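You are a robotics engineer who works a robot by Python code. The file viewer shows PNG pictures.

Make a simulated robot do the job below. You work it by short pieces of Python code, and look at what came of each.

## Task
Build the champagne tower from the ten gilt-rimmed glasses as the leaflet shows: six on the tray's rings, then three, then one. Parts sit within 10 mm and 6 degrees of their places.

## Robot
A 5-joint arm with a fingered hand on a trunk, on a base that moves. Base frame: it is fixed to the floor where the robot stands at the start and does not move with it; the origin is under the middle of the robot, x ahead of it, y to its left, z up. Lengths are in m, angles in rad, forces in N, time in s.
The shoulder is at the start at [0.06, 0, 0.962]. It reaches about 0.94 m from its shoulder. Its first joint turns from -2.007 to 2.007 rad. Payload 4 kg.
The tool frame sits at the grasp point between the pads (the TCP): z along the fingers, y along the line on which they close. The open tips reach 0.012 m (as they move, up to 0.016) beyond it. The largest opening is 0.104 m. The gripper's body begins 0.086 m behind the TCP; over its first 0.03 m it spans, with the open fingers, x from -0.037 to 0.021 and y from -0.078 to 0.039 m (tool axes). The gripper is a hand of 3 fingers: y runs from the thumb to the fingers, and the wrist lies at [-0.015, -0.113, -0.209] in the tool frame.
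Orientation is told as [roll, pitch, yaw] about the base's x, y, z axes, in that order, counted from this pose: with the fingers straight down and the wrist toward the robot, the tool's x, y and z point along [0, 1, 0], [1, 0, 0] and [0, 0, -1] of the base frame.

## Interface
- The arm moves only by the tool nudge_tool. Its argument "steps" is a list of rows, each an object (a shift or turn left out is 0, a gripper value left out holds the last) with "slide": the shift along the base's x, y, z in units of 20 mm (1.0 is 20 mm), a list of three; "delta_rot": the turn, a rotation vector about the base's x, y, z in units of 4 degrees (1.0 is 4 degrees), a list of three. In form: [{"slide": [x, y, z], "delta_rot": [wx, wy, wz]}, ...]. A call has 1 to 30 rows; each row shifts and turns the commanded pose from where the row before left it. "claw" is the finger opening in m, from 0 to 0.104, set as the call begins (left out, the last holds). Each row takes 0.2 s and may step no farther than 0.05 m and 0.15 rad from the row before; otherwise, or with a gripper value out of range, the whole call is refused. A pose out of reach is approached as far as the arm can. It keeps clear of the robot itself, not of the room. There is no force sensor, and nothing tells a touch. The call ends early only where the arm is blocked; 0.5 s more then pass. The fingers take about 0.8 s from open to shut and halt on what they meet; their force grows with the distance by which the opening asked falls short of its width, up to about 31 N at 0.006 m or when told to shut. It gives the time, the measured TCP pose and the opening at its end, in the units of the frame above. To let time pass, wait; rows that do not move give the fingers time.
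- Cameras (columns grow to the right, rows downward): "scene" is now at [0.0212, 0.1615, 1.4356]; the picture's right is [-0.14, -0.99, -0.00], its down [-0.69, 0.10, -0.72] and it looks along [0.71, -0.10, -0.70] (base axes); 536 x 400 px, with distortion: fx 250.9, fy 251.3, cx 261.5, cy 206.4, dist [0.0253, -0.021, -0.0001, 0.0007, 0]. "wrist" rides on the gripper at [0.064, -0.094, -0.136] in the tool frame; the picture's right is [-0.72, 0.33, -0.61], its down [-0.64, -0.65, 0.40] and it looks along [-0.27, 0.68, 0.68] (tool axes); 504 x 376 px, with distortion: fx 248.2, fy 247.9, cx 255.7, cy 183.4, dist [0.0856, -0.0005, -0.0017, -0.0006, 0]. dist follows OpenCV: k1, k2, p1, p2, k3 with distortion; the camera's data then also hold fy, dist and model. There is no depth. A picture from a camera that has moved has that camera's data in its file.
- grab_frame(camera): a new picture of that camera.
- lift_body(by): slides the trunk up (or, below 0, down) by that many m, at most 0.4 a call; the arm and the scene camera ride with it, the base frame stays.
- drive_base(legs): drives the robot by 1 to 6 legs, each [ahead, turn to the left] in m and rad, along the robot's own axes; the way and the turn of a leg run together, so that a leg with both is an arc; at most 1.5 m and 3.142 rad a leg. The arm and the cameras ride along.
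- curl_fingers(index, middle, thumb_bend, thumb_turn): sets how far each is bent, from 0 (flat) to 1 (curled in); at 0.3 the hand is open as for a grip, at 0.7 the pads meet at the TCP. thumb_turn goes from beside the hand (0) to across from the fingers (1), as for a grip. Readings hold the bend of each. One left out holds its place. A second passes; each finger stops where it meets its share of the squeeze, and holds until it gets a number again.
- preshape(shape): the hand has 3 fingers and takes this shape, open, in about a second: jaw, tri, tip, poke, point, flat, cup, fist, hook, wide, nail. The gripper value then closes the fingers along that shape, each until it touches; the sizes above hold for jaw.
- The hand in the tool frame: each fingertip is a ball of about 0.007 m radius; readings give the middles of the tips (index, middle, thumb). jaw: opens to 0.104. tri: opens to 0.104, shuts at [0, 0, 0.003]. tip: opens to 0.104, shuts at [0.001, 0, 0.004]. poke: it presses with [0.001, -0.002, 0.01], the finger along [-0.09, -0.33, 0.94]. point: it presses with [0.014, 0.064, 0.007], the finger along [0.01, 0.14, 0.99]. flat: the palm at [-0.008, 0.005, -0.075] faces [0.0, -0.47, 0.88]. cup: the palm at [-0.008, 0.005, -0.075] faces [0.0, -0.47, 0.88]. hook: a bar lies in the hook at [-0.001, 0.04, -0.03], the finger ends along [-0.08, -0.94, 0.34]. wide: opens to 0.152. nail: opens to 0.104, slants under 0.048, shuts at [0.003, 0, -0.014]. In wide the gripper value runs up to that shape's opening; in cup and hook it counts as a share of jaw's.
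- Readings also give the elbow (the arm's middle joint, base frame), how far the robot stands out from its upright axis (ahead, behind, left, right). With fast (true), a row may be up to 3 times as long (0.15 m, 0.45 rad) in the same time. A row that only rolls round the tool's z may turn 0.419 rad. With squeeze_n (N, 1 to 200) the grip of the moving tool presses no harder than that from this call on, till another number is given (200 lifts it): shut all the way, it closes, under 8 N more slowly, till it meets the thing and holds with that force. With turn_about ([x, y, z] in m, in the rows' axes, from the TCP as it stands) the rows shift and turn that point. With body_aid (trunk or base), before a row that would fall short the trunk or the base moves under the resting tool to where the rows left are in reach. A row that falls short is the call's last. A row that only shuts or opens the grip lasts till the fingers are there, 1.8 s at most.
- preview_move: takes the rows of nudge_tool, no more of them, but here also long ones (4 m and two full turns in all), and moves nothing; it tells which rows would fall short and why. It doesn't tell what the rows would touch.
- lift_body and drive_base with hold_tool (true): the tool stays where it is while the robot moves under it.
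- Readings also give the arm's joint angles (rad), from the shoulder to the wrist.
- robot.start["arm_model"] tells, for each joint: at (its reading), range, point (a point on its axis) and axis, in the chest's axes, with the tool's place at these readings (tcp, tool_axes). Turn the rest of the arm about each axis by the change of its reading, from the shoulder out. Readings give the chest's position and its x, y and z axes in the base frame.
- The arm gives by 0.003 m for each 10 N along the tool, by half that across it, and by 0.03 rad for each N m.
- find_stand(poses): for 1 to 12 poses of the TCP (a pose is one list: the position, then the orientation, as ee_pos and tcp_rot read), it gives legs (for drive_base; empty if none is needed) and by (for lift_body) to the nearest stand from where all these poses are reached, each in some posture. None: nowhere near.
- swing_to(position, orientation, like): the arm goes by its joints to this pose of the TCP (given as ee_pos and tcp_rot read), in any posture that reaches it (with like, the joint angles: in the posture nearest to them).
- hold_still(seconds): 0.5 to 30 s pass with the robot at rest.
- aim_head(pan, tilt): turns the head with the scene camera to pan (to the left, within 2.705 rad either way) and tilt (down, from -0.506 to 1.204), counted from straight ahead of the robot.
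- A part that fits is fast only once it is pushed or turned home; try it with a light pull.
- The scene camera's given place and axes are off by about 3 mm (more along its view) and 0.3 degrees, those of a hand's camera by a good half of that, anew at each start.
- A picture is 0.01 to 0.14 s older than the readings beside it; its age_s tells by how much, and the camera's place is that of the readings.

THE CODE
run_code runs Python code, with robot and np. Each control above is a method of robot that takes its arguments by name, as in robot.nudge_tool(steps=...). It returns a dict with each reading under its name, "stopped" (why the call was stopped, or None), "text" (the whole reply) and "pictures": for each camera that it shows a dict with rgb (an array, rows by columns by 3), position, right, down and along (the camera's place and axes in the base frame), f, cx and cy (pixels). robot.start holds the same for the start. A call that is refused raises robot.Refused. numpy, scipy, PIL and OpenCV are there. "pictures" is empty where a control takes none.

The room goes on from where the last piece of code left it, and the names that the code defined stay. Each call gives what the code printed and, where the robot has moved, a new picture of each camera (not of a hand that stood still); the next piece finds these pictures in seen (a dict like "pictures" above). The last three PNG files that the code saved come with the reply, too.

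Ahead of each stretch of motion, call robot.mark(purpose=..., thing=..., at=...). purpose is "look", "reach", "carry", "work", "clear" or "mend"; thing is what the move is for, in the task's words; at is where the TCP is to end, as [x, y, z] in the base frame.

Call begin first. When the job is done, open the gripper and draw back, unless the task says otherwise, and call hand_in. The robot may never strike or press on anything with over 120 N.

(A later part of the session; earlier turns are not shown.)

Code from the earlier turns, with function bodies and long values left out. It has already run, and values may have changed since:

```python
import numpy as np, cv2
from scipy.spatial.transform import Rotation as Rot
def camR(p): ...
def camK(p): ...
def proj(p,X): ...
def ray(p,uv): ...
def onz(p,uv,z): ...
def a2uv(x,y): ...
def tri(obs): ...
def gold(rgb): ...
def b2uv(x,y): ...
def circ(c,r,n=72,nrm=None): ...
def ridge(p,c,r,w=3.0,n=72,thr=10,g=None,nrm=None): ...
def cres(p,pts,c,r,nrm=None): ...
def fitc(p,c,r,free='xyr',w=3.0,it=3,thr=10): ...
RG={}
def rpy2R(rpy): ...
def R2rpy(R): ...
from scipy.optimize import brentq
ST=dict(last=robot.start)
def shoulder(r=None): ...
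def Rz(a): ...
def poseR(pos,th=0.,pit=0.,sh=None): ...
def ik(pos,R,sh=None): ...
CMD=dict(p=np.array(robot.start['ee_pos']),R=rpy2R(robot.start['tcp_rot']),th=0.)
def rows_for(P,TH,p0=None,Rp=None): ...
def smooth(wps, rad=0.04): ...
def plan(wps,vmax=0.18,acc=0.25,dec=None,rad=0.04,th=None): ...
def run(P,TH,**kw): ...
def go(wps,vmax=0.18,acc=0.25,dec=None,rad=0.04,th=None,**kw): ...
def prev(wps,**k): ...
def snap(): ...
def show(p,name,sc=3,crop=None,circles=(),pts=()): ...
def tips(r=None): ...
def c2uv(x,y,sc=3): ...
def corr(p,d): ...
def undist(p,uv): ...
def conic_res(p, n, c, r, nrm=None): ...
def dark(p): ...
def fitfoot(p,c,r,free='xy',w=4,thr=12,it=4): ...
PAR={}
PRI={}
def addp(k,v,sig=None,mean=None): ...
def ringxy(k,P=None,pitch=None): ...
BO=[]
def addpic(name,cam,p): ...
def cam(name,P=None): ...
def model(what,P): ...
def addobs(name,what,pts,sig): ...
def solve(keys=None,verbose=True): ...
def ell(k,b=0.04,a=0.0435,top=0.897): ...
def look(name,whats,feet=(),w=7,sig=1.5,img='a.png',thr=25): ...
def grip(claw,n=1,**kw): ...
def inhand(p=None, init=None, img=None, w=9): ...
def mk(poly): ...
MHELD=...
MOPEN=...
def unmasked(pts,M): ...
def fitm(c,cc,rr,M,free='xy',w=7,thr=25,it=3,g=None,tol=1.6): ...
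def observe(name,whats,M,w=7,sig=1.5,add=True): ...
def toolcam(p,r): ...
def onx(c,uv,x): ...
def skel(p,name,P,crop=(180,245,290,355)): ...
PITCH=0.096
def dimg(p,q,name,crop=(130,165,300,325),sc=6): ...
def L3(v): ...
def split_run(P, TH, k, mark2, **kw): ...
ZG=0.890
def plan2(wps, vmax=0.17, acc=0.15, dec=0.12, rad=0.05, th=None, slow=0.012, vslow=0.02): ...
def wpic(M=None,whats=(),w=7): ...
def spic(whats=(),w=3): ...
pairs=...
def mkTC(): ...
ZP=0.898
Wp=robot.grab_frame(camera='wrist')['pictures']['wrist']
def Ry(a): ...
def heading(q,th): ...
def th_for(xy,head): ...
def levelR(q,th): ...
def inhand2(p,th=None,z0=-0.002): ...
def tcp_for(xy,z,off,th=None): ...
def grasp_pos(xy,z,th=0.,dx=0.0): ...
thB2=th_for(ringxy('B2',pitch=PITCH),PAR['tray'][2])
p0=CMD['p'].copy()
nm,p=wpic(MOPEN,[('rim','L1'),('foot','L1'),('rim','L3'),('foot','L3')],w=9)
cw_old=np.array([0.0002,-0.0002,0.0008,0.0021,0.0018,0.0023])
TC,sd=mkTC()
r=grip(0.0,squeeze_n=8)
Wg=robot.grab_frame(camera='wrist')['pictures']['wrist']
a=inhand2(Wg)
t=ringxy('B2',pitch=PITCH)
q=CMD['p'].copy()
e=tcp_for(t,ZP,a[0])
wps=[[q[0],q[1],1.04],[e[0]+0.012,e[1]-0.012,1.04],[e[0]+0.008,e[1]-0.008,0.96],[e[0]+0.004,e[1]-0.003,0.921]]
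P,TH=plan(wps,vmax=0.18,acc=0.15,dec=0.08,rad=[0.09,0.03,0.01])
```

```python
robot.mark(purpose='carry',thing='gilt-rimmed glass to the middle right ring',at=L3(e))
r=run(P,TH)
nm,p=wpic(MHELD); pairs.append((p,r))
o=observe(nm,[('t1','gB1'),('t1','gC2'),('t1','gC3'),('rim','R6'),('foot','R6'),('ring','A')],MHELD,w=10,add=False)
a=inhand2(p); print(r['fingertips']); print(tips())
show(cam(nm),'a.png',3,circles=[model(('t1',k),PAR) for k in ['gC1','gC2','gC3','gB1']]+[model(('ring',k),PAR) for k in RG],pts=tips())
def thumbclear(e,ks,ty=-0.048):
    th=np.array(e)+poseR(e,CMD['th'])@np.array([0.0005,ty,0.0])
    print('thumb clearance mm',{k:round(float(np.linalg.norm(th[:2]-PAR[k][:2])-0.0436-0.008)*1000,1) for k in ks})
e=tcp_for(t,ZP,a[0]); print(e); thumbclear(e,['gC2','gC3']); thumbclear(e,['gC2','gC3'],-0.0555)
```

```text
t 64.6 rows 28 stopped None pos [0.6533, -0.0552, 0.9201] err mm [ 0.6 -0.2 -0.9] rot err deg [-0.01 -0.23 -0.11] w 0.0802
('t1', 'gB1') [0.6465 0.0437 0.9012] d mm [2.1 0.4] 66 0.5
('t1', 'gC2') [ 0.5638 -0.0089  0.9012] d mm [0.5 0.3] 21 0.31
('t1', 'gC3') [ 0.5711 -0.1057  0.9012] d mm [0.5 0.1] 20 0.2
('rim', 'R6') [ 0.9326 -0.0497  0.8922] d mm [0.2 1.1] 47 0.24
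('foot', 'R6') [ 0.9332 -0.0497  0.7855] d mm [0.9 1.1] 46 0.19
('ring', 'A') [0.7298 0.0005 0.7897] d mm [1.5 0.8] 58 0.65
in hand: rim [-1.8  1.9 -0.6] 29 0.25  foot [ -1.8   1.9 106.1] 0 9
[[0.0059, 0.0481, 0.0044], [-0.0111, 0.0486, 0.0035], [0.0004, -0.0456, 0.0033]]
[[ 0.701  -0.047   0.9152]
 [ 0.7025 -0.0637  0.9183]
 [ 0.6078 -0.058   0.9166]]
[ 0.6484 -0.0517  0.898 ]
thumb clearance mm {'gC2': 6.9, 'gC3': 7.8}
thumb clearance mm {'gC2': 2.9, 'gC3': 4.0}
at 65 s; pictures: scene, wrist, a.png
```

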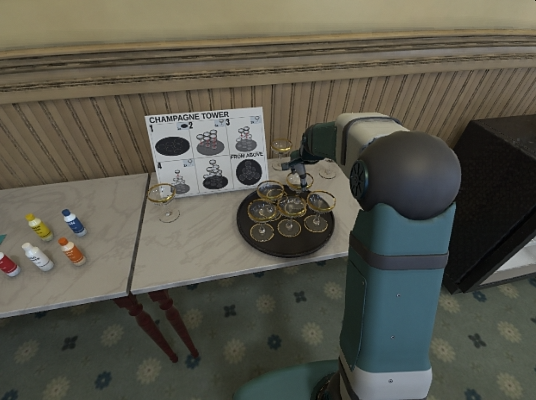

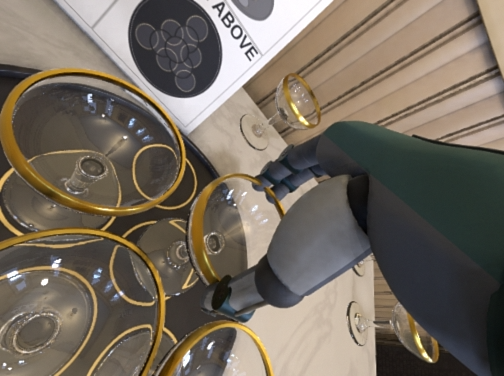

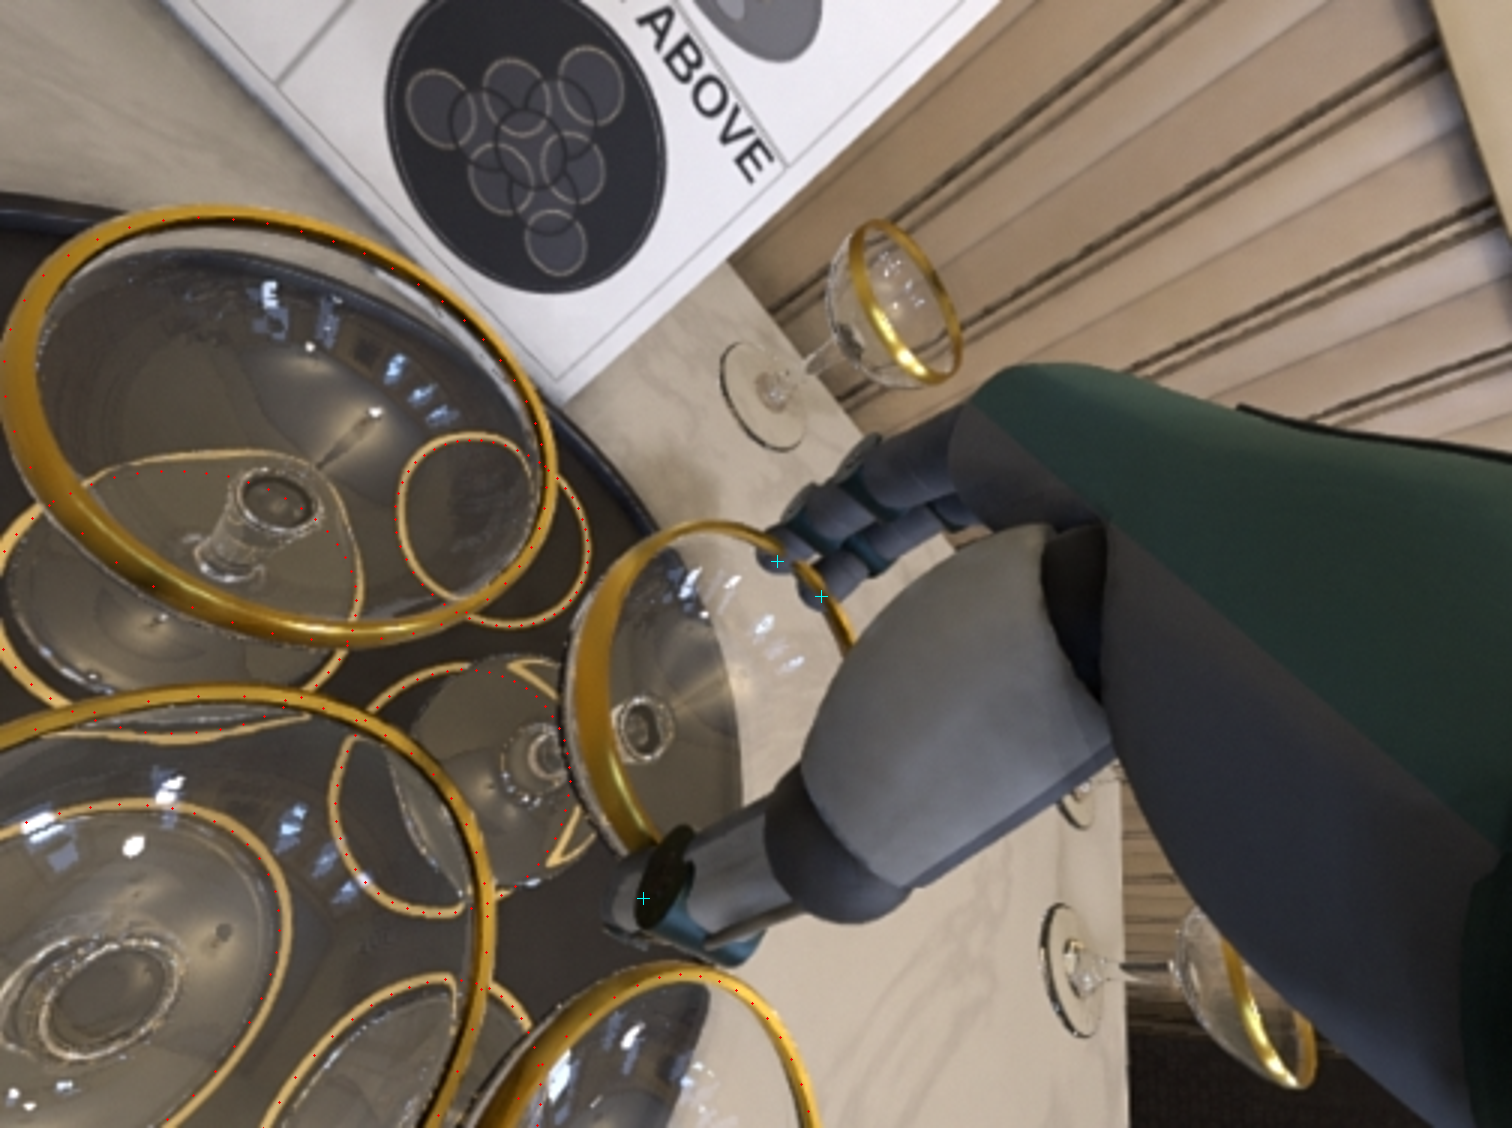

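```python
e=tcp_for(t,0.899,[-0.0015,0.0014,0]); print(e)
r=run(*plan2([[e[0]+0.001,e[1],0.908],e],vmax=0.04,acc=0.08,rad=0.008,slow=0.008))
Wp=robot.grab_frame(camera='wrist')['pictures']['wrist']; a=inhand2(Wp); print(r['fingertips'])
show(Wp,'a.png',3)
```

```text
[ 0.6489 -0.052   0.899 ]
t 66.4 rows 7 stopped None pos [0.6488, -0.0529, 0.8992] err mm [-0.1 -0.9  0.2] rot err deg [ 0.05 -0.23 -0.19] w 0.0802
in hand: rim [-2.5  3.6  1. ] 29 0.32  foot [ -0.6  -0.2 107.7] 31 0.45
[[0.0059, 0.0481, 0.0044], [-0.0111, 0.0486, 0.0035], [0.0004, -0.0456, 0.0033]]
at 66 s; pictures: scene, wrist, a.png
```

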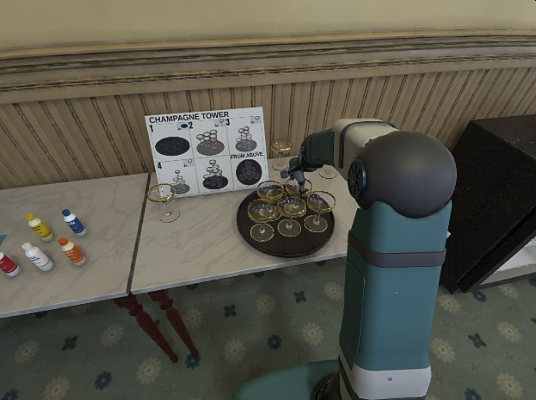

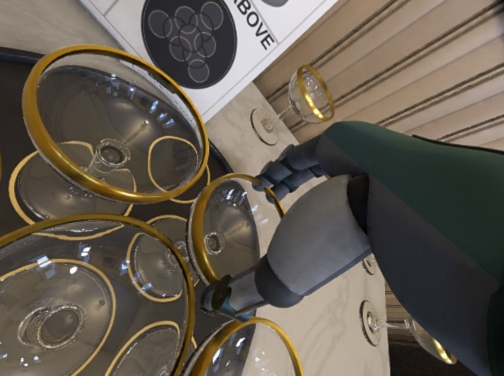

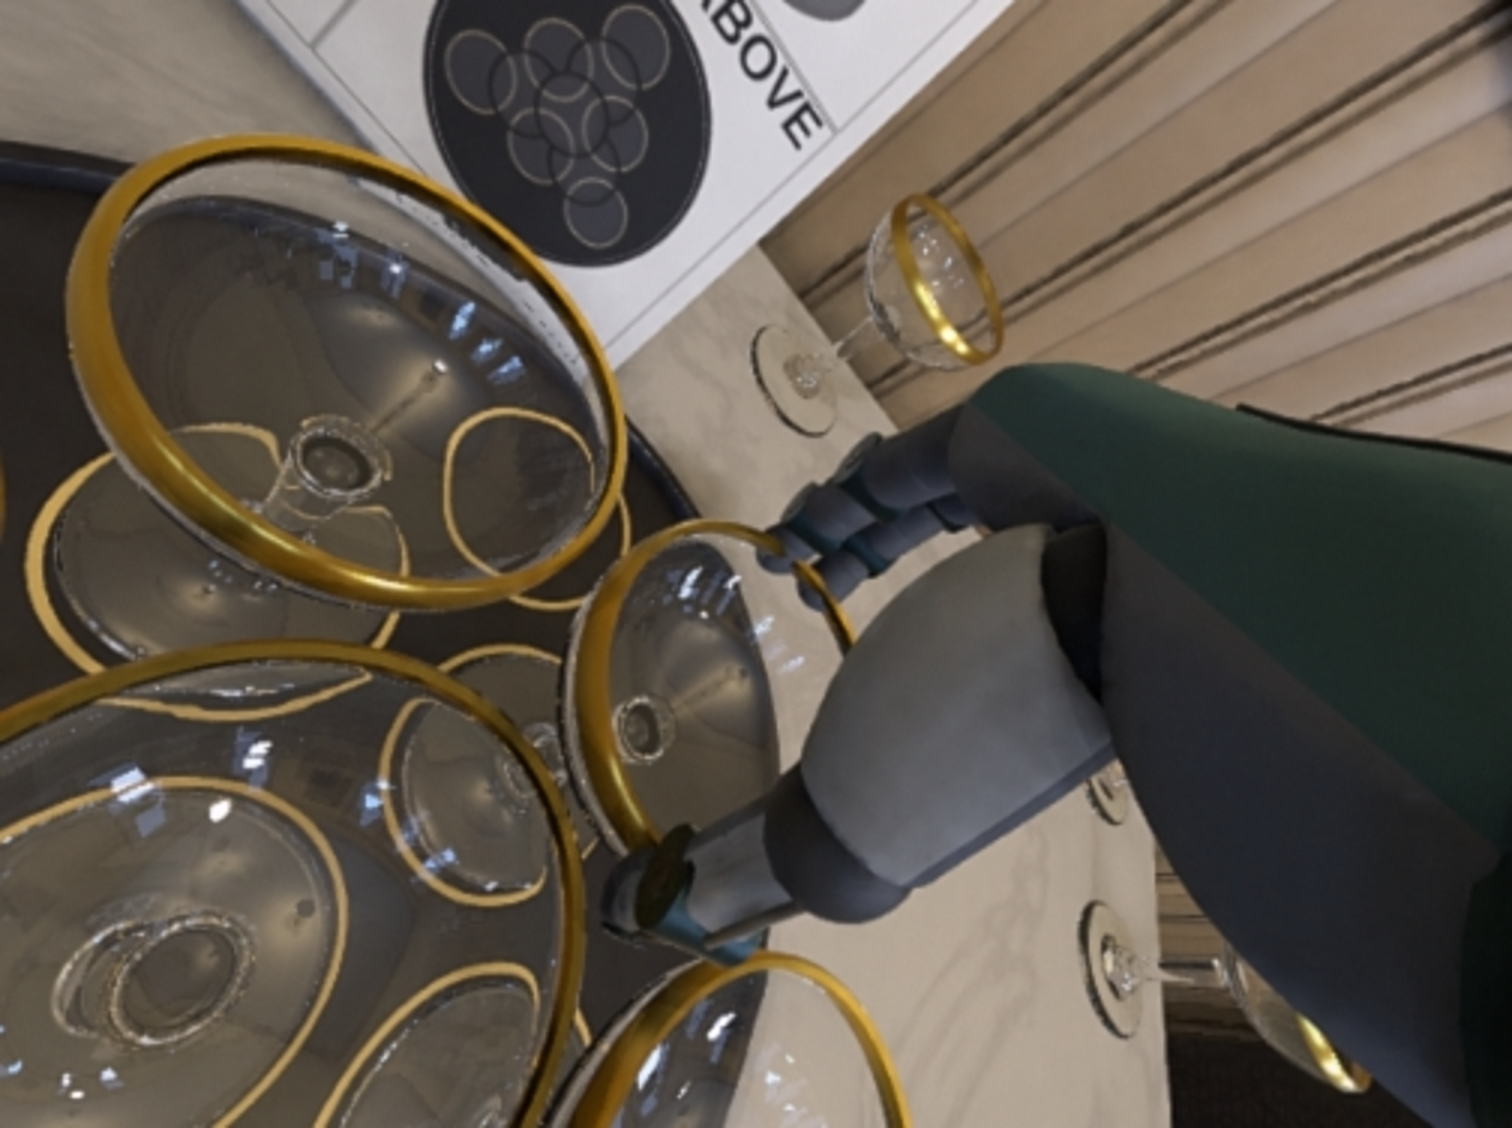

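```python
robot.mark(purpose='clear',thing='gilt-rimmed glass on the middle right ring',at=L3(np.r_[CMD['p'][:2],0.935]))
r=grip(0.093)
addp('gB2',t)
nm,p=wpic(MOPEN); pairs.append((p,r)); o=observe(nm,[('t1','gB2'),('t1','gB1'),('t1','gC2'),('t1','gC3')],MOPEN,w=10,sig=4.0); o=observe(nm,[('rim','R6'),('foot','R6'),('foot','R3')],MOPEN)
a=inhand2(p); dimg(Wp,p,'b.png',crop=(100,130,310,376),sc=4); print(tips())
assert r['gripper_width']>0.089
p0=CMD['p'].copy()
r=go([[p0[0],p0[1],0.935]],vmax=0.1,acc=0.15,dec=0.3)
thA=th_for(ringxy('A',pitch=PITCH),PAR['tray'][2])
q=grasp_pos(PAR['L3'],ZG,thA)
robot.mark(purpose='reach',thing='gilt-rimmed glass (sixth of the six)',at=L3(q))
r=go([[p0[0],p0[1]+0.03,0.965],[q[0],q[1],0.965],q],vmax=0.2,acc=0.25,dec=0.08,rad=0.04,th=thA,claw=0.104)
nm,p=wpic(MOPEN,[('rim','L3'),('foot','L3')],w=9); a=inhand2(p); pairs.append((p,r))
print(r['fingertips'])
nms,ps=spic(); show(cam(nms),'a.png',8,crop=(225,160,345,270),circles=[model(('t1',k),PAR) for k in ['gC1','gC2','gC3','gB1','gB2']])
```

```text
t 67.7 None pos [0.6494, -0.0529, 0.8994] w 0.0935 tips [[0.0061, 0.0507, 0.0052], [-0.0111, 0.0541, 0.0034], [-0.0002, -0.054, 0.0028]] [0.34, 0.34, 0.36, 0.98]
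('t1', 'gB2') [ 0.6491 -0.0538  0.9012] d mm [-1.3 -0.4] 27 0.64
('t1', 'gB1') [0.6457 0.0424 0.9012] d mm [ 1.3 -0.9] 70 0.54
('t1', 'gC2') [ 0.5632 -0.01    0.9012] d mm [-0.1 -0.8] 28 0.6
('t1', 'gC3') [ 0.5702 -0.1069  0.9012] d mm [-0.3 -1.2] 18 0.56
('rim', 'R6') [ 0.9295 -0.0508  0.8922] d mm [-2.8 -0. ] 53 0.2
('foot', 'R6') [ 0.9312 -0.0512  0.7855] d mm [-1.1 -0.4] 44 0.21
('foot', 'R3') [ 0.8107 -0.4467  0.7855] d mm [ 0.6 -1.5] 47 0.31
in hand: rim [-1.1  1.1 -0. ] 24 0.36  foot [  0.3  -1.2 106.7] 29 0.38
[[ 0.6997 -0.0443  0.8937]
 [ 0.7041 -0.0609  0.8977]
 [ 0.5956 -0.0569  0.8964]]
t 69.2 rows 5 stopped None pos [0.648, -0.0517, 0.9366] err mm [-0.9  0.3  1.6] rot err deg [ 0.05 -0.23 -0.19] w 0.0918
t 73.7 rows 21 stopped None pos [0.6859, 0.4014, 0.8921] err mm [-0.9  0.1  2.1] rot err deg [ 0.09  0.07 -0.19] w 0.0966
('rim', 'L3') [0.6873 0.4004 0.8922] d mm [ 0.1 -0.3] 34 0.26
('foot', 'L3') [0.6871 0.4008 0.7855] d mm [-0.1  0.1] 41 0.26
in hand: rim [-1.1 -2.4 -2.9] 33 0.2  foot [ -1.2  -1.7 103.8] 39 0.19
[[0.0056, 0.0582, 0.0031], [-0.0115, 0.0588, 0.0046], [-0.0003, -0.0596, 0.0014]]
at 74 s; pictures: scene, wrist, b.png, a.png
```

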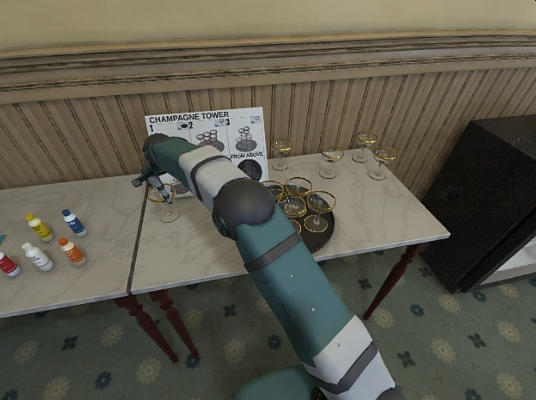

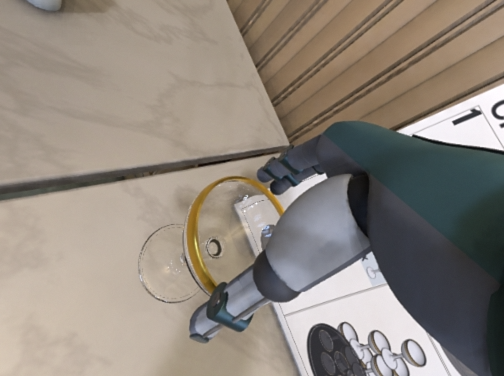

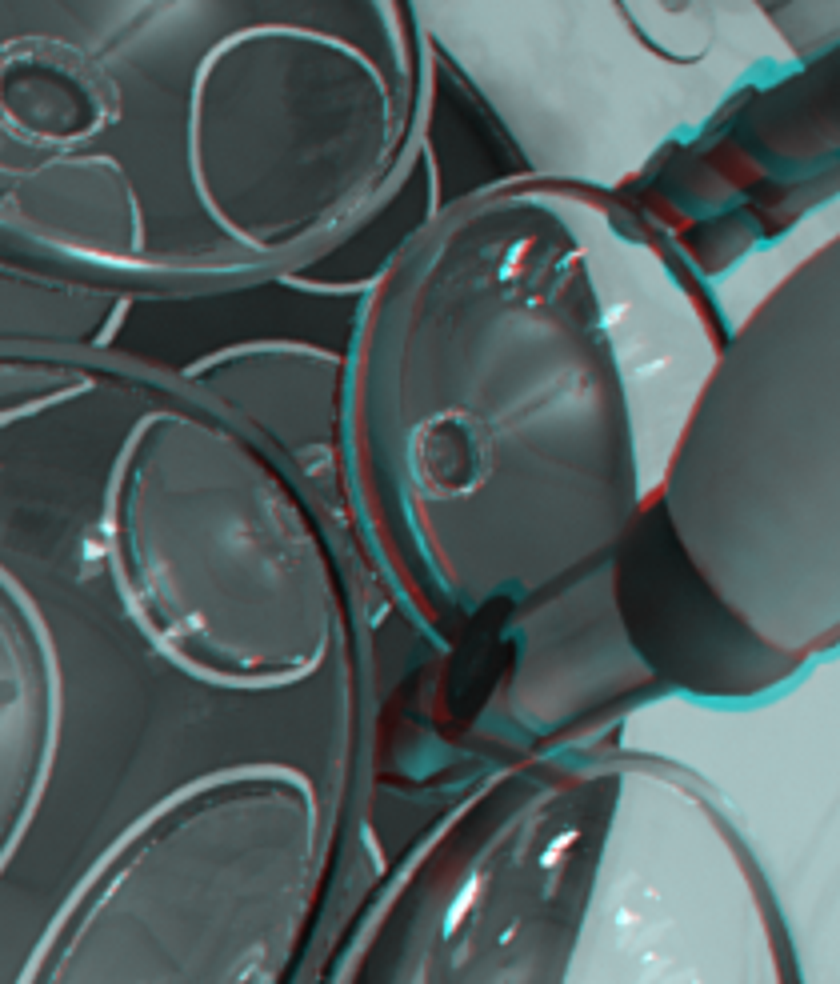

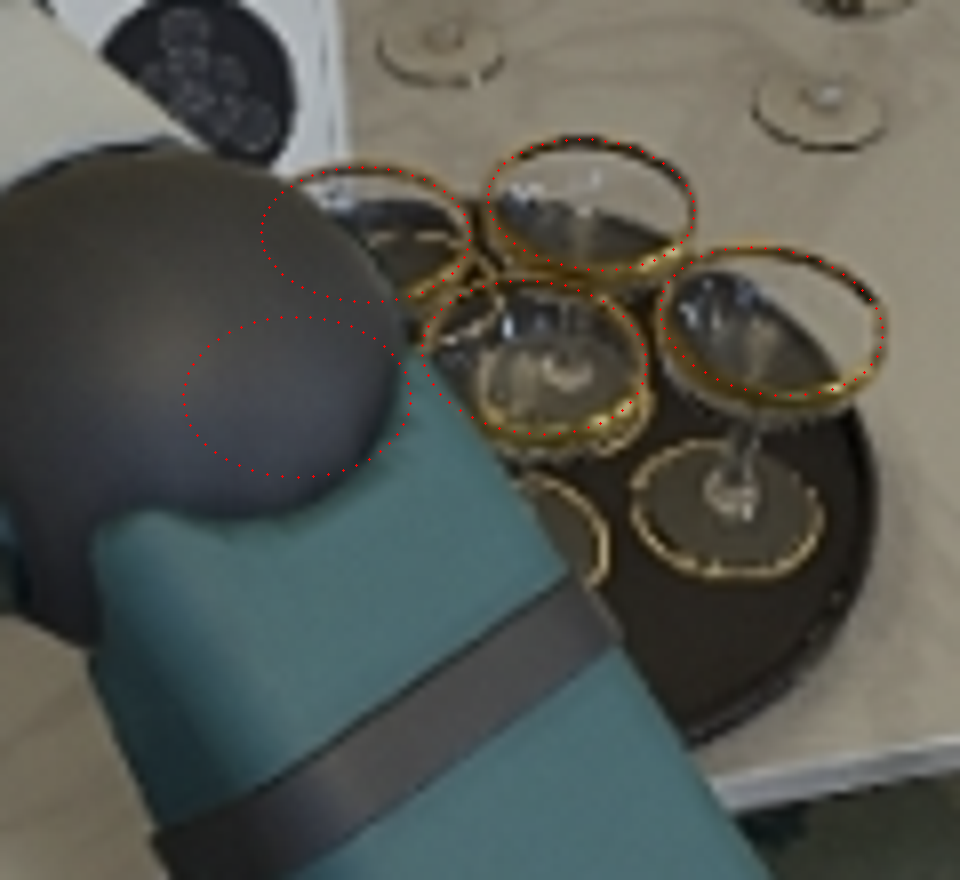

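```python
r=grip(0.0,squeeze_n=8); Wg=robot.grab_frame(camera='wrist')['pictures']['wrist']; a=inhand2(Wg); pairs.append((Wg,r))
assert 0.076<r['gripper_width']<0.087
t=ringxy('A',pitch=PITCH); q=CMD['p'].copy(); e=tcp_for(t,ZP,a[0]); print(t,e)
robot.mark(purpose='carry',thing='gilt-rimmed glass to the far ring',at=L3(e))
r=go([[q[0],q[1],0.96],[0.748,0.11,0.96],[e[0]+0.014,e[1],0.955],[e[0]+0.004,e[1],0.921]],vmax=0.17,acc=0.15,dec=0.08,rad=[0.045,0.05,0.025])
nm,p=wpic(MHELD); pairs.append((p,r))
o=observe(nm,[('t1','gB1'),('t1','gB2'),('rim','R6'),('foot','R6')],MHELD,w=10,add=False)
a=inhand2(p); print(r['fingertips']); print(tips())
show(cam(nm),'a.png',3,circles=[model(('t1',k),PAR) for k in ['gB1','gB2']]+[model(('ring',k),PAR) for k in RG],pts=tips())
e=tcp_for(t,ZP,a[0]); print(e); ty=r['fingertips'][2][1]; thumbclear(e,['gB1','gB2'],ty); thumbclear(e,['gB1','gB2'],-0.0555)
```

```text
t 77.2 None pos [0.6859, 0.4014, 0.892] w 0.0809 tips [[0.0069, 0.048, 0.0039], [-0.0111, 0.0455, 0.0038], [0.001, -0.0506, 0.0022]] [0.38, 0.41, 0.38, 0.98]
in hand: rim [-0.9 -2.9 -2.7] 34 0.28  foot [ -1.1  -2.4 104. ] 42 0.23
[ 0.7303 -0.0001] [0.7332 0.001  0.898 ]
t 82.2 rows 23 stopped None pos [0.7369, 0.0022, 0.9207] err mm [-0.3  1.2 -0.3] rot err deg [-0.06  0.05  0.23] w 0.0816
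('t1', 'gB1') [0.6456 0.0422 0.9012] d mm [ 1.2 -1.1] 21 0.19
('t1', 'gB2') [ 0.6499 -0.054   0.9012] d mm [-0.6 -0.7] 20 0.44
('rim', 'R6') [ 0.9338 -0.0517  0.8922] d mm [ 1.4 -0.9] 13 0.23
('foot', 'R6') [ 0.9323 -0.0508  0.7855] d mm [0. 0.] 0 9
in hand: rim [-1.8  0.8  1.2] 30 0.27  foot [ -1.8   0.8 107.9] 0 9
[[0.006, 0.0472, 0.0055], [-0.0103, 0.0459, 0.0042], [0.0006, -0.0494, 0.0034]]
[[ 0.7836  0.0111  0.9148]
 [ 0.7834 -0.0051  0.9171]
 [ 0.6876 -0.0009  0.9173]]
[0.7293 0.0016 0.898 ]
thumb clearance mm {'gB1': 5.4, 'gB2': 8.4}
thumb clearance mm {'gB1': 2.1, 'gB2': 5.3}
at 82 s; pictures: scene, wrist, a.png
```

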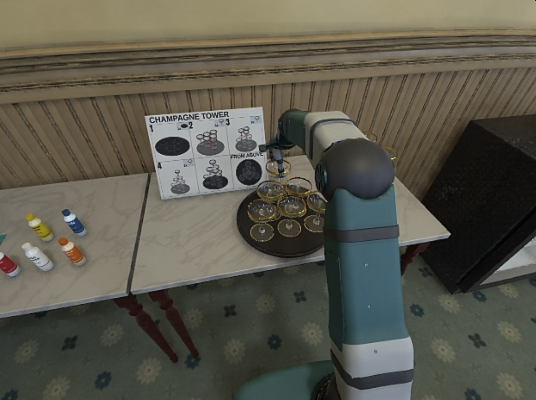

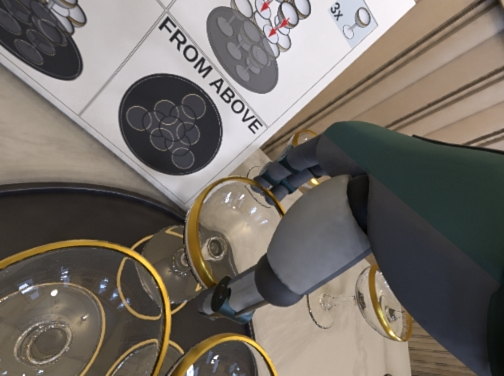

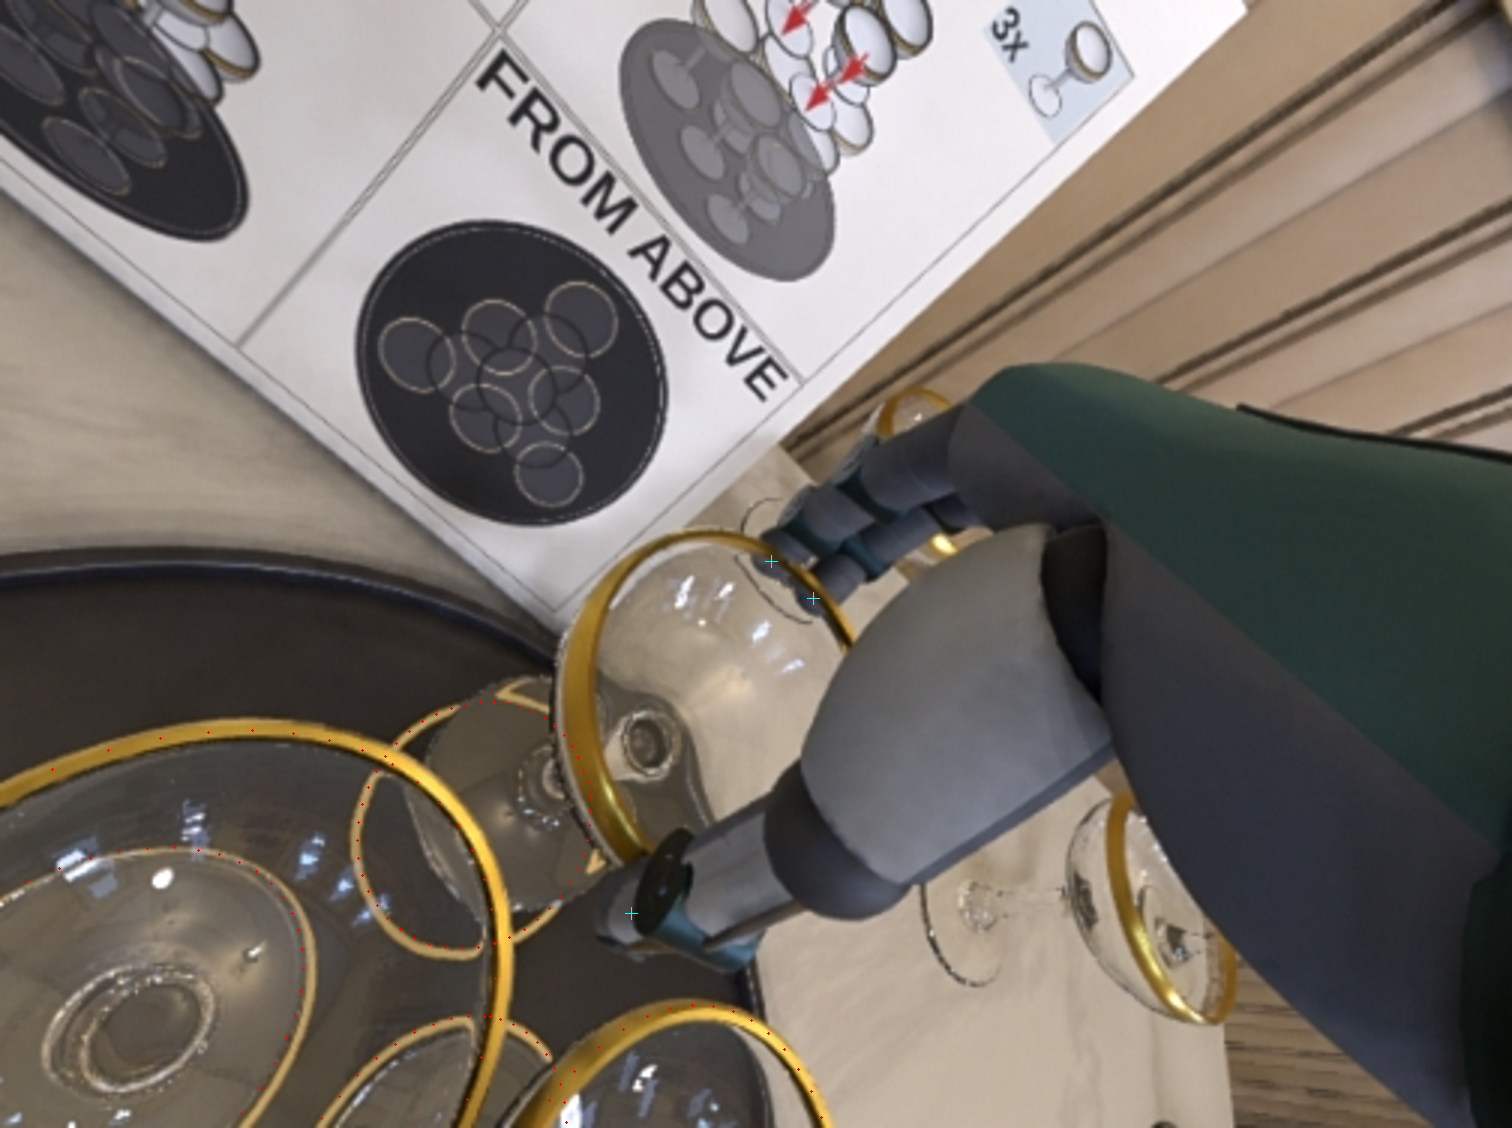

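```python
dimg(Wg,p,'b.png',crop=(125,165,295,325),sc=7)
def inhand3(p,z,th=None):
    th=CMD['th'] if th is None else th
    c=dict(TC); c['rgb']=p['rgb']
    for k in('position','right','down','along'): c[k]=Ry(th)@np.array(TC[k])
    v,pts,e=fitm(c,[0,0,z],PAR['rrim'][0],MOPEN,free='xy',w=10,it=4); print('fixed z',(v[:3]*1000).round(1),len(pts),round(e,2)); return v[:3]
inhand3(Wg,-0.0025); inhand3(p,-0.0025)
```

```text
fixed z [-1.  -2.8 -2.5] 35 0.29
fixed z [-1.1 -1.6 -2.5] 33 0.65
at 82 s; pictures: b.png
```

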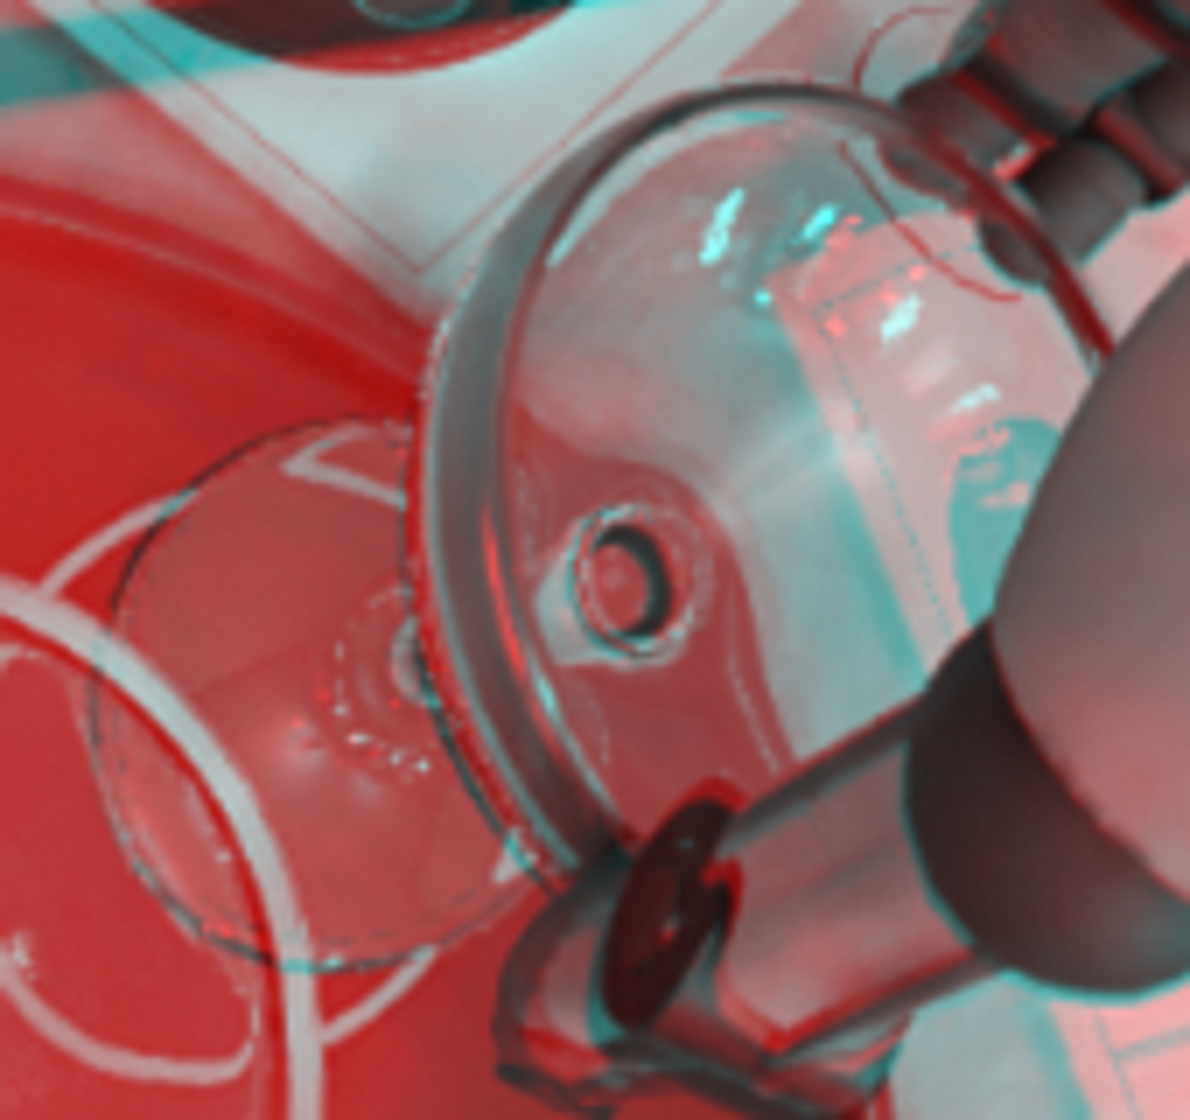

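```python
e=tcp_for(t,0.898,[-0.001,-0.0022,0])+[0,-0.0008,0]; print(e); thumbclear(e,['gB1','gB2'],-0.0555)
r=run(*plan2([[e[0]+0.001,e[1],0.908],e],vmax=0.04,acc=0.08,rad=0.008,slow=0.008))
Wp=robot.grab_frame(camera='wrist')['pictures']['wrist']; inhand3(Wp,-0.0025); print(r['fingertips'])
show(Wp,'a.png',3)
```

```text
[0.7324 0.0002 0.898 ]
thumb clearance mm {'gB1': 4.9, 'gB2': 5.5}
t 83.8 rows 7 stopped None pos [0.7325, 0.0012, 0.8989] err mm [0.1 1.  0.9] rot err deg [-0.    0.06  0.24] w 0.0804
fixed z [-1.2 -0.9 -2.5] 31 0.44
[[0.0046, 0.0471, 0.0037], [-0.0103, 0.0459, 0.0042], [0.0007, -0.0492, 0.0031]]
at 84 s; pictures: scene, wrist, a.png
```

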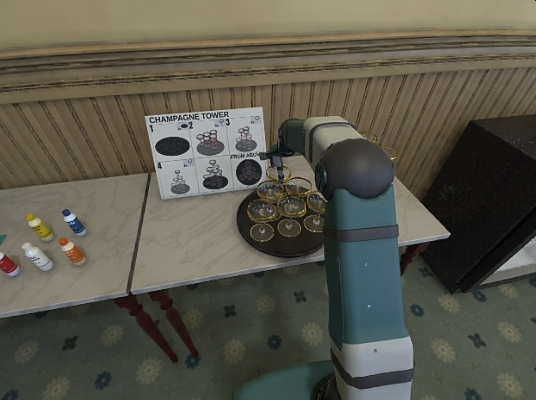

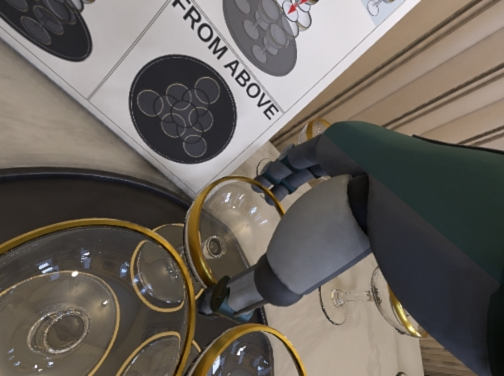

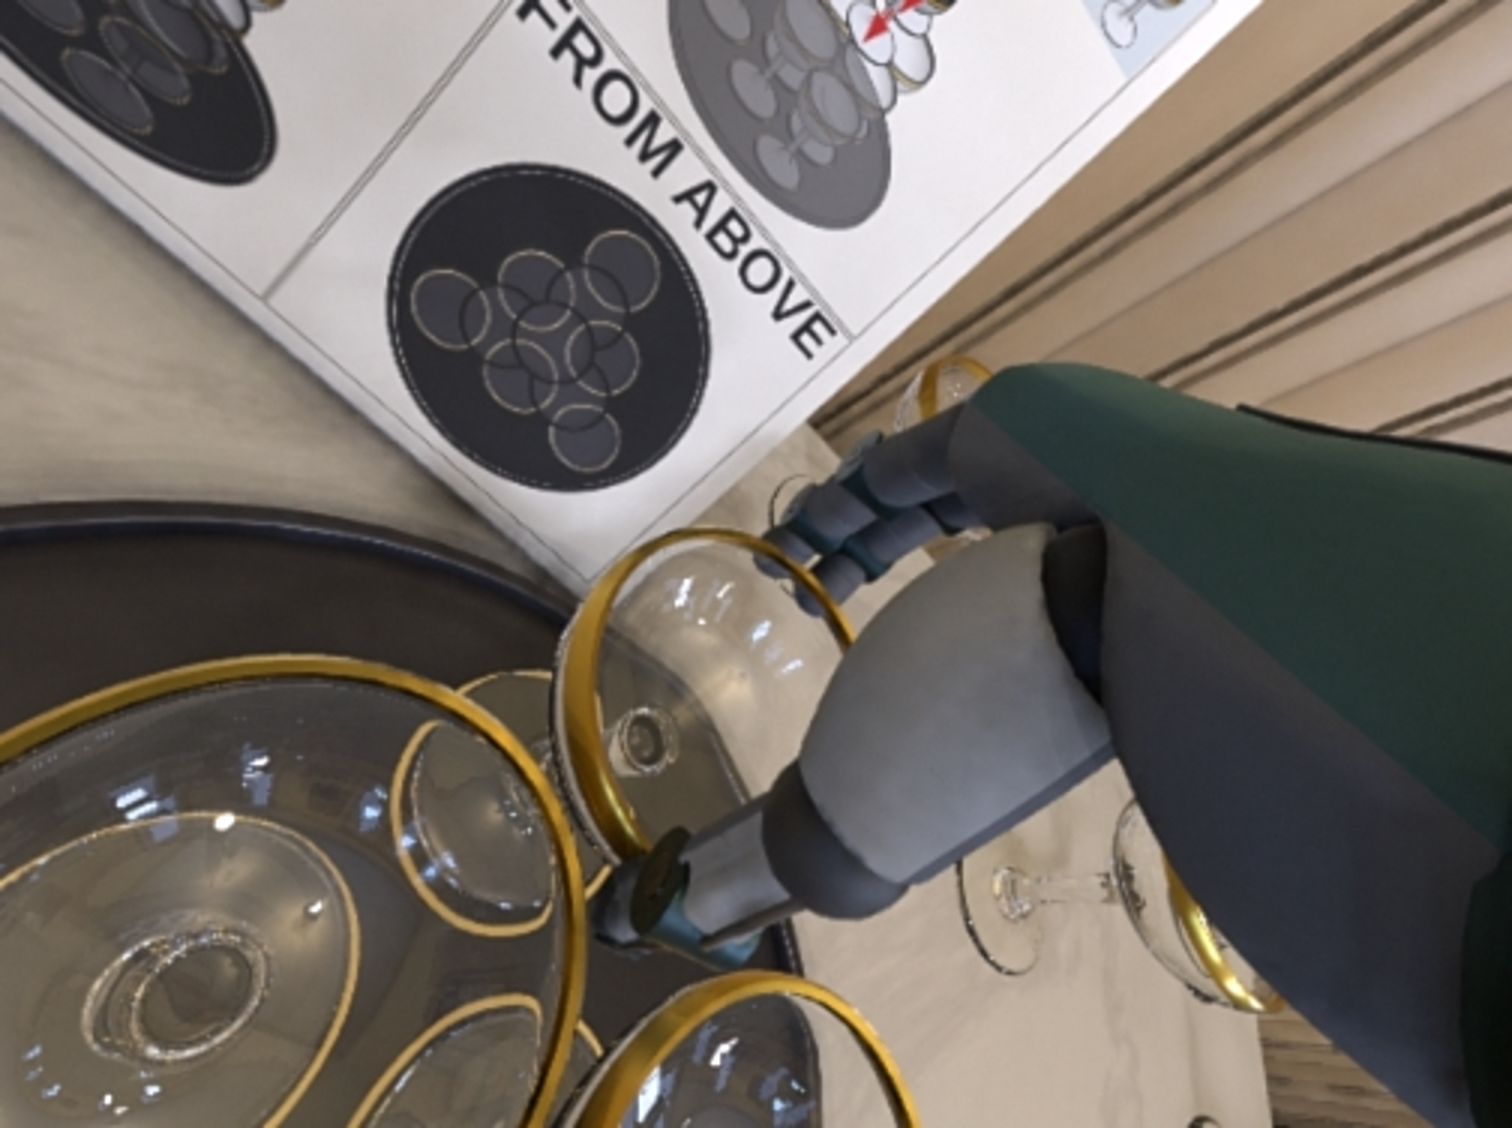

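```python
robot.mark(purpose='clear',thing='gilt-rimmed glass on the far ring',at=L3(np.r_[CMD['p'][:2],0.935]))
r=grip(0.094)
addp('gA',t)
nm,p=wpic(MOPEN); pairs.append((p,r)); o=observe(nm,[('t1','gA'),('t1','gB1'),('t1','gB2')],MOPEN,w=10,sig=4.0); o=observe(nm,[('foot','R5'),('rim','R5')],MOPEN)
dimg(Wp,p,'b.png',crop=(100,130,310,376),sc=4); print(tips())
assert r['gripper_width']>0.089
p0=CMD['p'].copy()
r=go([[p0[0],p0[1],0.935]],vmax=0.1,acc=0.15,dec=0.3)
nm,p=wpic(MOPEN); pairs.append((p,r)); o=observe(nm,[('t1','gA'),('t1','gB1'),('t1','gB2')],MOPEN,w=10,sig=4.0); o=observe(nm,[('foot','R5'),('rim','R6')],MOPEN)
nms,ps=spic([('t1',k) for k in ['gC1','gC2','gB1','gB2']]); show(cam(nms),'a.png',8,crop=(225,150,345,270),circles=[model(('t1',k),PAR) for k in ['gC1','gC2','gC3','gB1','gB2','gA']])
print(r['text'])
for z in (0.80,0.86,0.92): print(z,onz(cam('S0'),[[330,361],[280,369],[245,385],[234,399]],z).round(3).tolist())
poses=[]
for k in ['R3','R4','R5','R6']: poses.append(L3(np.r_[PAR[k],0.89,R2rpy(poseR(np.r_[PAR[k],0.89]))]))
for k,z in (('D1',1.01),('D2',1.01),('D0',1.01),('E',1.12)): q=np.r_[ringxy(k),z]; poses.append(L3(np.r_[q,R2rpy(poseR(q))]))
print(robot.find_stand(poses=poses)['text'])
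```

```text
t 84.9 None pos [0.7328, 0.0012, 0.8986] w 0.0948 tips [[0.0056, 0.0545, 0.0038], [-0.0117, 0.0542, 0.004], [0.0003, -0.0553, 0.0022]] [0.34, 0.34, 0.33, 0.98]
('t1', 'gA') [0.7298 0.0005 0.9012] d mm [-0.5  0.6] 30 0.49
('t1', 'gB1') [0.6452 0.0428 0.9012] d mm [ 0.8 -0.5] 29 0.17
('t1', 'gB2') [ 0.6495 -0.0529  0.9012] d mm [-1.   0.4] 21 0.55
('foot', 'R5') [ 0.847  -0.2399  0.7855] d mm [-1.  1.] 31 0.23
('rim', 'R5') [ 0.848  -0.241   0.8922] d mm [0. 0.] 0 9
[[ 0.7868  0.0103  0.8944]
 [ 0.7877 -0.007   0.8953]
 [ 0.6776 -0.0025  0.8964]]
t 86.2 rows 5 stopped None pos [0.7318, 0.0019, 0.9348] err mm [-0.6  1.7 -0.2] rot err deg [-0.    0.06  0.24] w 0.0936
('t1', 'gA') [0.7302 0.0012 0.9012] d mm [-0.1  1.4] 48 0.51
('t1', 'gB1') [0.6451 0.0434 0.9012] d mm [0.7 0.1] 33 0.11
('t1', 'gB2') [ 0.6495 -0.053   0.9012] d mm [-0.9  0.4] 15 0.28
('foot', 'R5') [ 0.8473 -0.2393  0.7855] d mm [-0.7  1.6] 25 0.22
('rim', 'R6') [ 0.9313 -0.0501  0.8922] d mm [-1.   0.7] 0 9
('t1', 'gC1') [0.5547 0.0846 0.9012] d mm [0.2 0.3] 50 0.14
('t1', 'gC2') [ 0.5623 -0.009   0.9012] d mm [-1.   0.2] 44 0.2
('t1', 'gB1') [0.6457 0.0435 0.9012] d mm [1.3 0.2] 40 0.24
('t1', 'gB2') [ 0.6481 -0.0535  0.9012] d mm [-2.3 -0.1] 29 0.2
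time_s: 86.2
ee_pos: [0.7318, 0.0019, 0.9348]
tcp_rot: [-0.062, 0.001, 0.069]
gripper_width: 0.0936
shape: jaw
bend: [0.34, 0.34, 0.35, 0.98]
fingertips: [[0.0056, 0.0545, 0.0038], [-0.0117, 0.0542, 0.004], [0.0003, -0.0553, 0.0022]]
joint angles: [0.016, 0.562, 0.0, 1.351, 0.0, 0.579, -0.105]
elbow: [0.2728, -0.0054, 1.2302]
joints allow a turn about the tool's z of: [0.0, 0.0]
trunk travel left (down, up): [-0.475, 0.515]
robot x, y, heading: [0.0014, 0.0002, -0.0]
stands out: [0.808, 0.286, 0.326, 0.326]
chest position: [0.0009, 0.0006, 0.9623]
chest axes: [[1.0, 0.0, -0.0001], [0.0, 1.0, -0.0001], [0.0001, 0.0001, 1.0]]
head pan, tilt: [-0.138, 0.771]
0.8 [[0.161, -0.014, 0.8], [0.161, 0.099, 0.8], [0.143, 0.177, 0.8], [0.122, 0.201, 0.8]]
0.86 [[0.147, 0.003, 0.86], [0.148, 0.105, 0.86], [0.131, 0.175, 0.86], [0.113, 0.197, 0.86]]
0.92 [[0.134, 0.019, 0.92], [0.134, 0.11, 0.92], [0.12, 0.174, 0.92], [0.103, 0.193, 0.92]]
legs: None
by: None
at 86 s; pictures: scene, wrist, b.png, a.png
```

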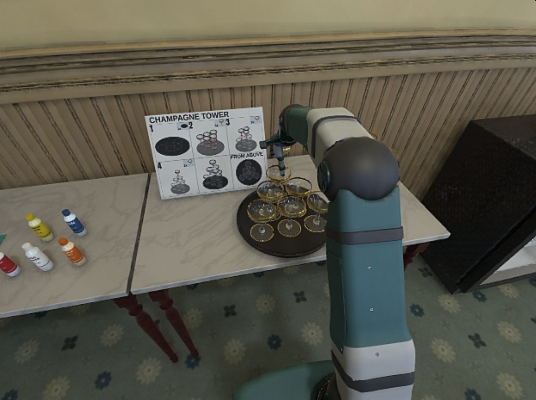

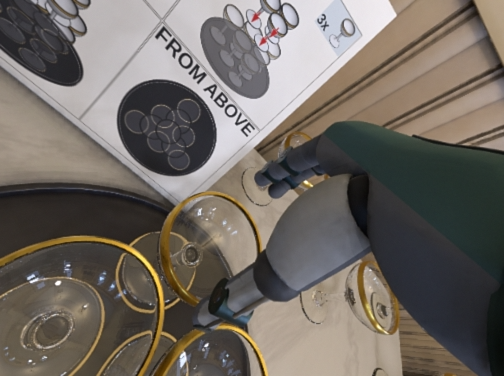

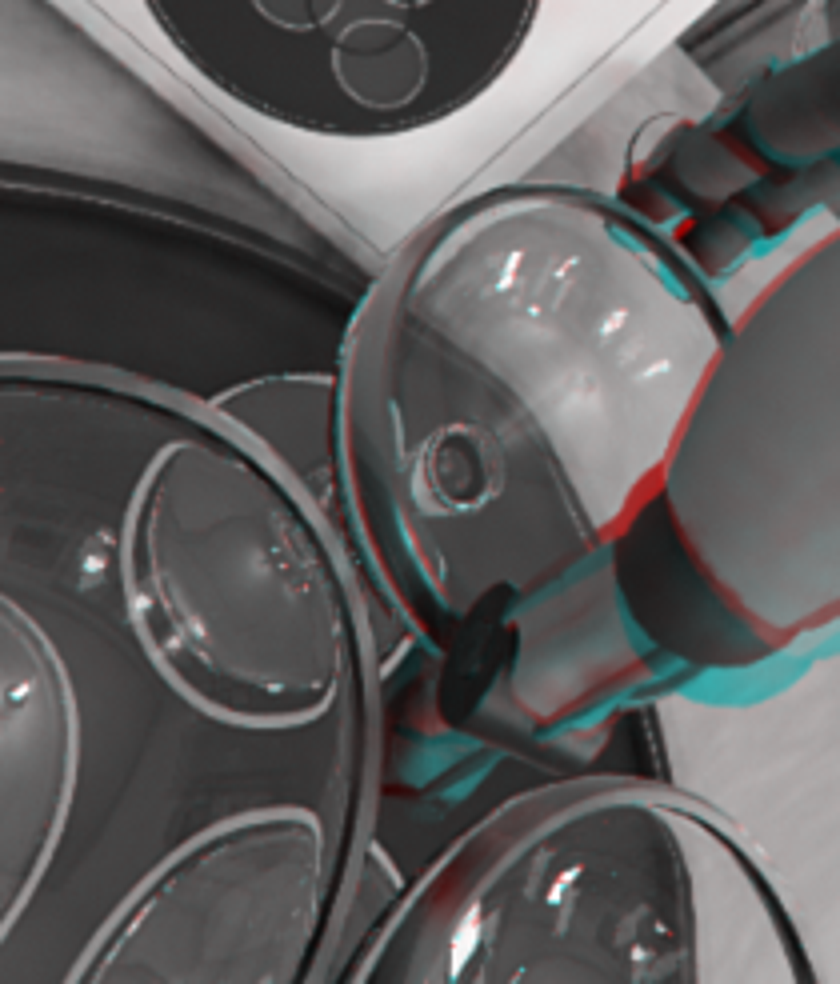

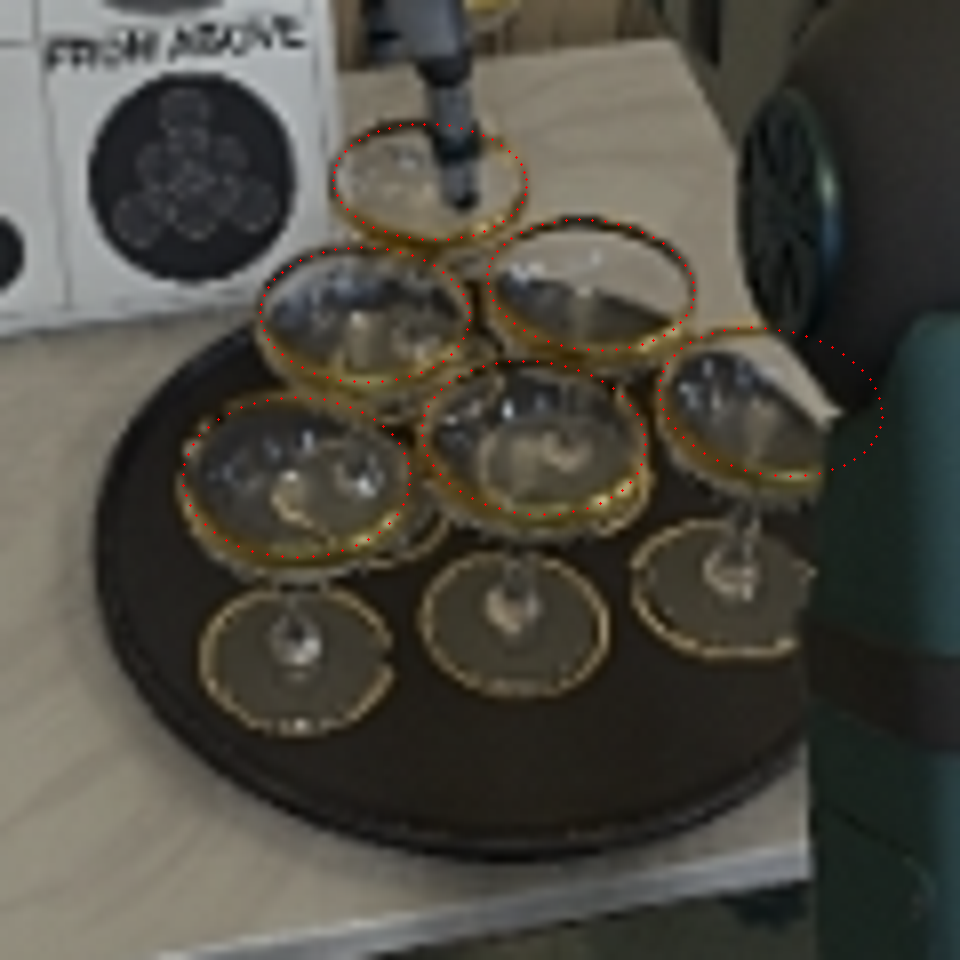

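```python
robot.mark(purpose='clear',thing='bottom tier of glasses',at=L3(CMD['p']+[0,0,0.17]))
r=robot.lift_body(by=0.17); ST['last']=r; print(r['text'])
CMD['p']=CMD['p']+[0,0,0.17]; SH=shoulder()
Sa,Wa=snap()
show(Sa,'a.png',3); show(Wa,'b.png',3)
```

```text
time_s: 88.8
ee_pos: [0.7316, 0.0011, 1.1054]
tcp_rot: [-0.062, 0.002, 0.069]
gripper_width: 0.0936
shape: jaw
bend: [0.34, 0.34, 0.35, 0.98]
fingertips: [[0.0056, 0.0545, 0.0038], [-0.0117, 0.0542, 0.004], [0.0003, -0.0553, 0.0022]]
joint angles: [0.016, 0.562, 0.0, 1.349, 0.0, 0.581, -0.105]
elbow: [0.2746, -0.0027, 1.3977]
trunk travel left (down, up): [-0.645, 0.345]
robot x, y, heading: [0.0014, 0.0002, -0.0]
stands out: [0.808, 0.286, 0.326, 0.326]
chest position: [-0.0006, 0.0001, 1.1313]
chest axes: [[1.0, 0.0, 0.0], [0.0, 1.0, -0.0001], [0.0, 0.0001, 1.0]]
head pan, tilt: [-0.138, 0.771]
at 89 s; pictures: scene, wrist, a.png, b.png
```

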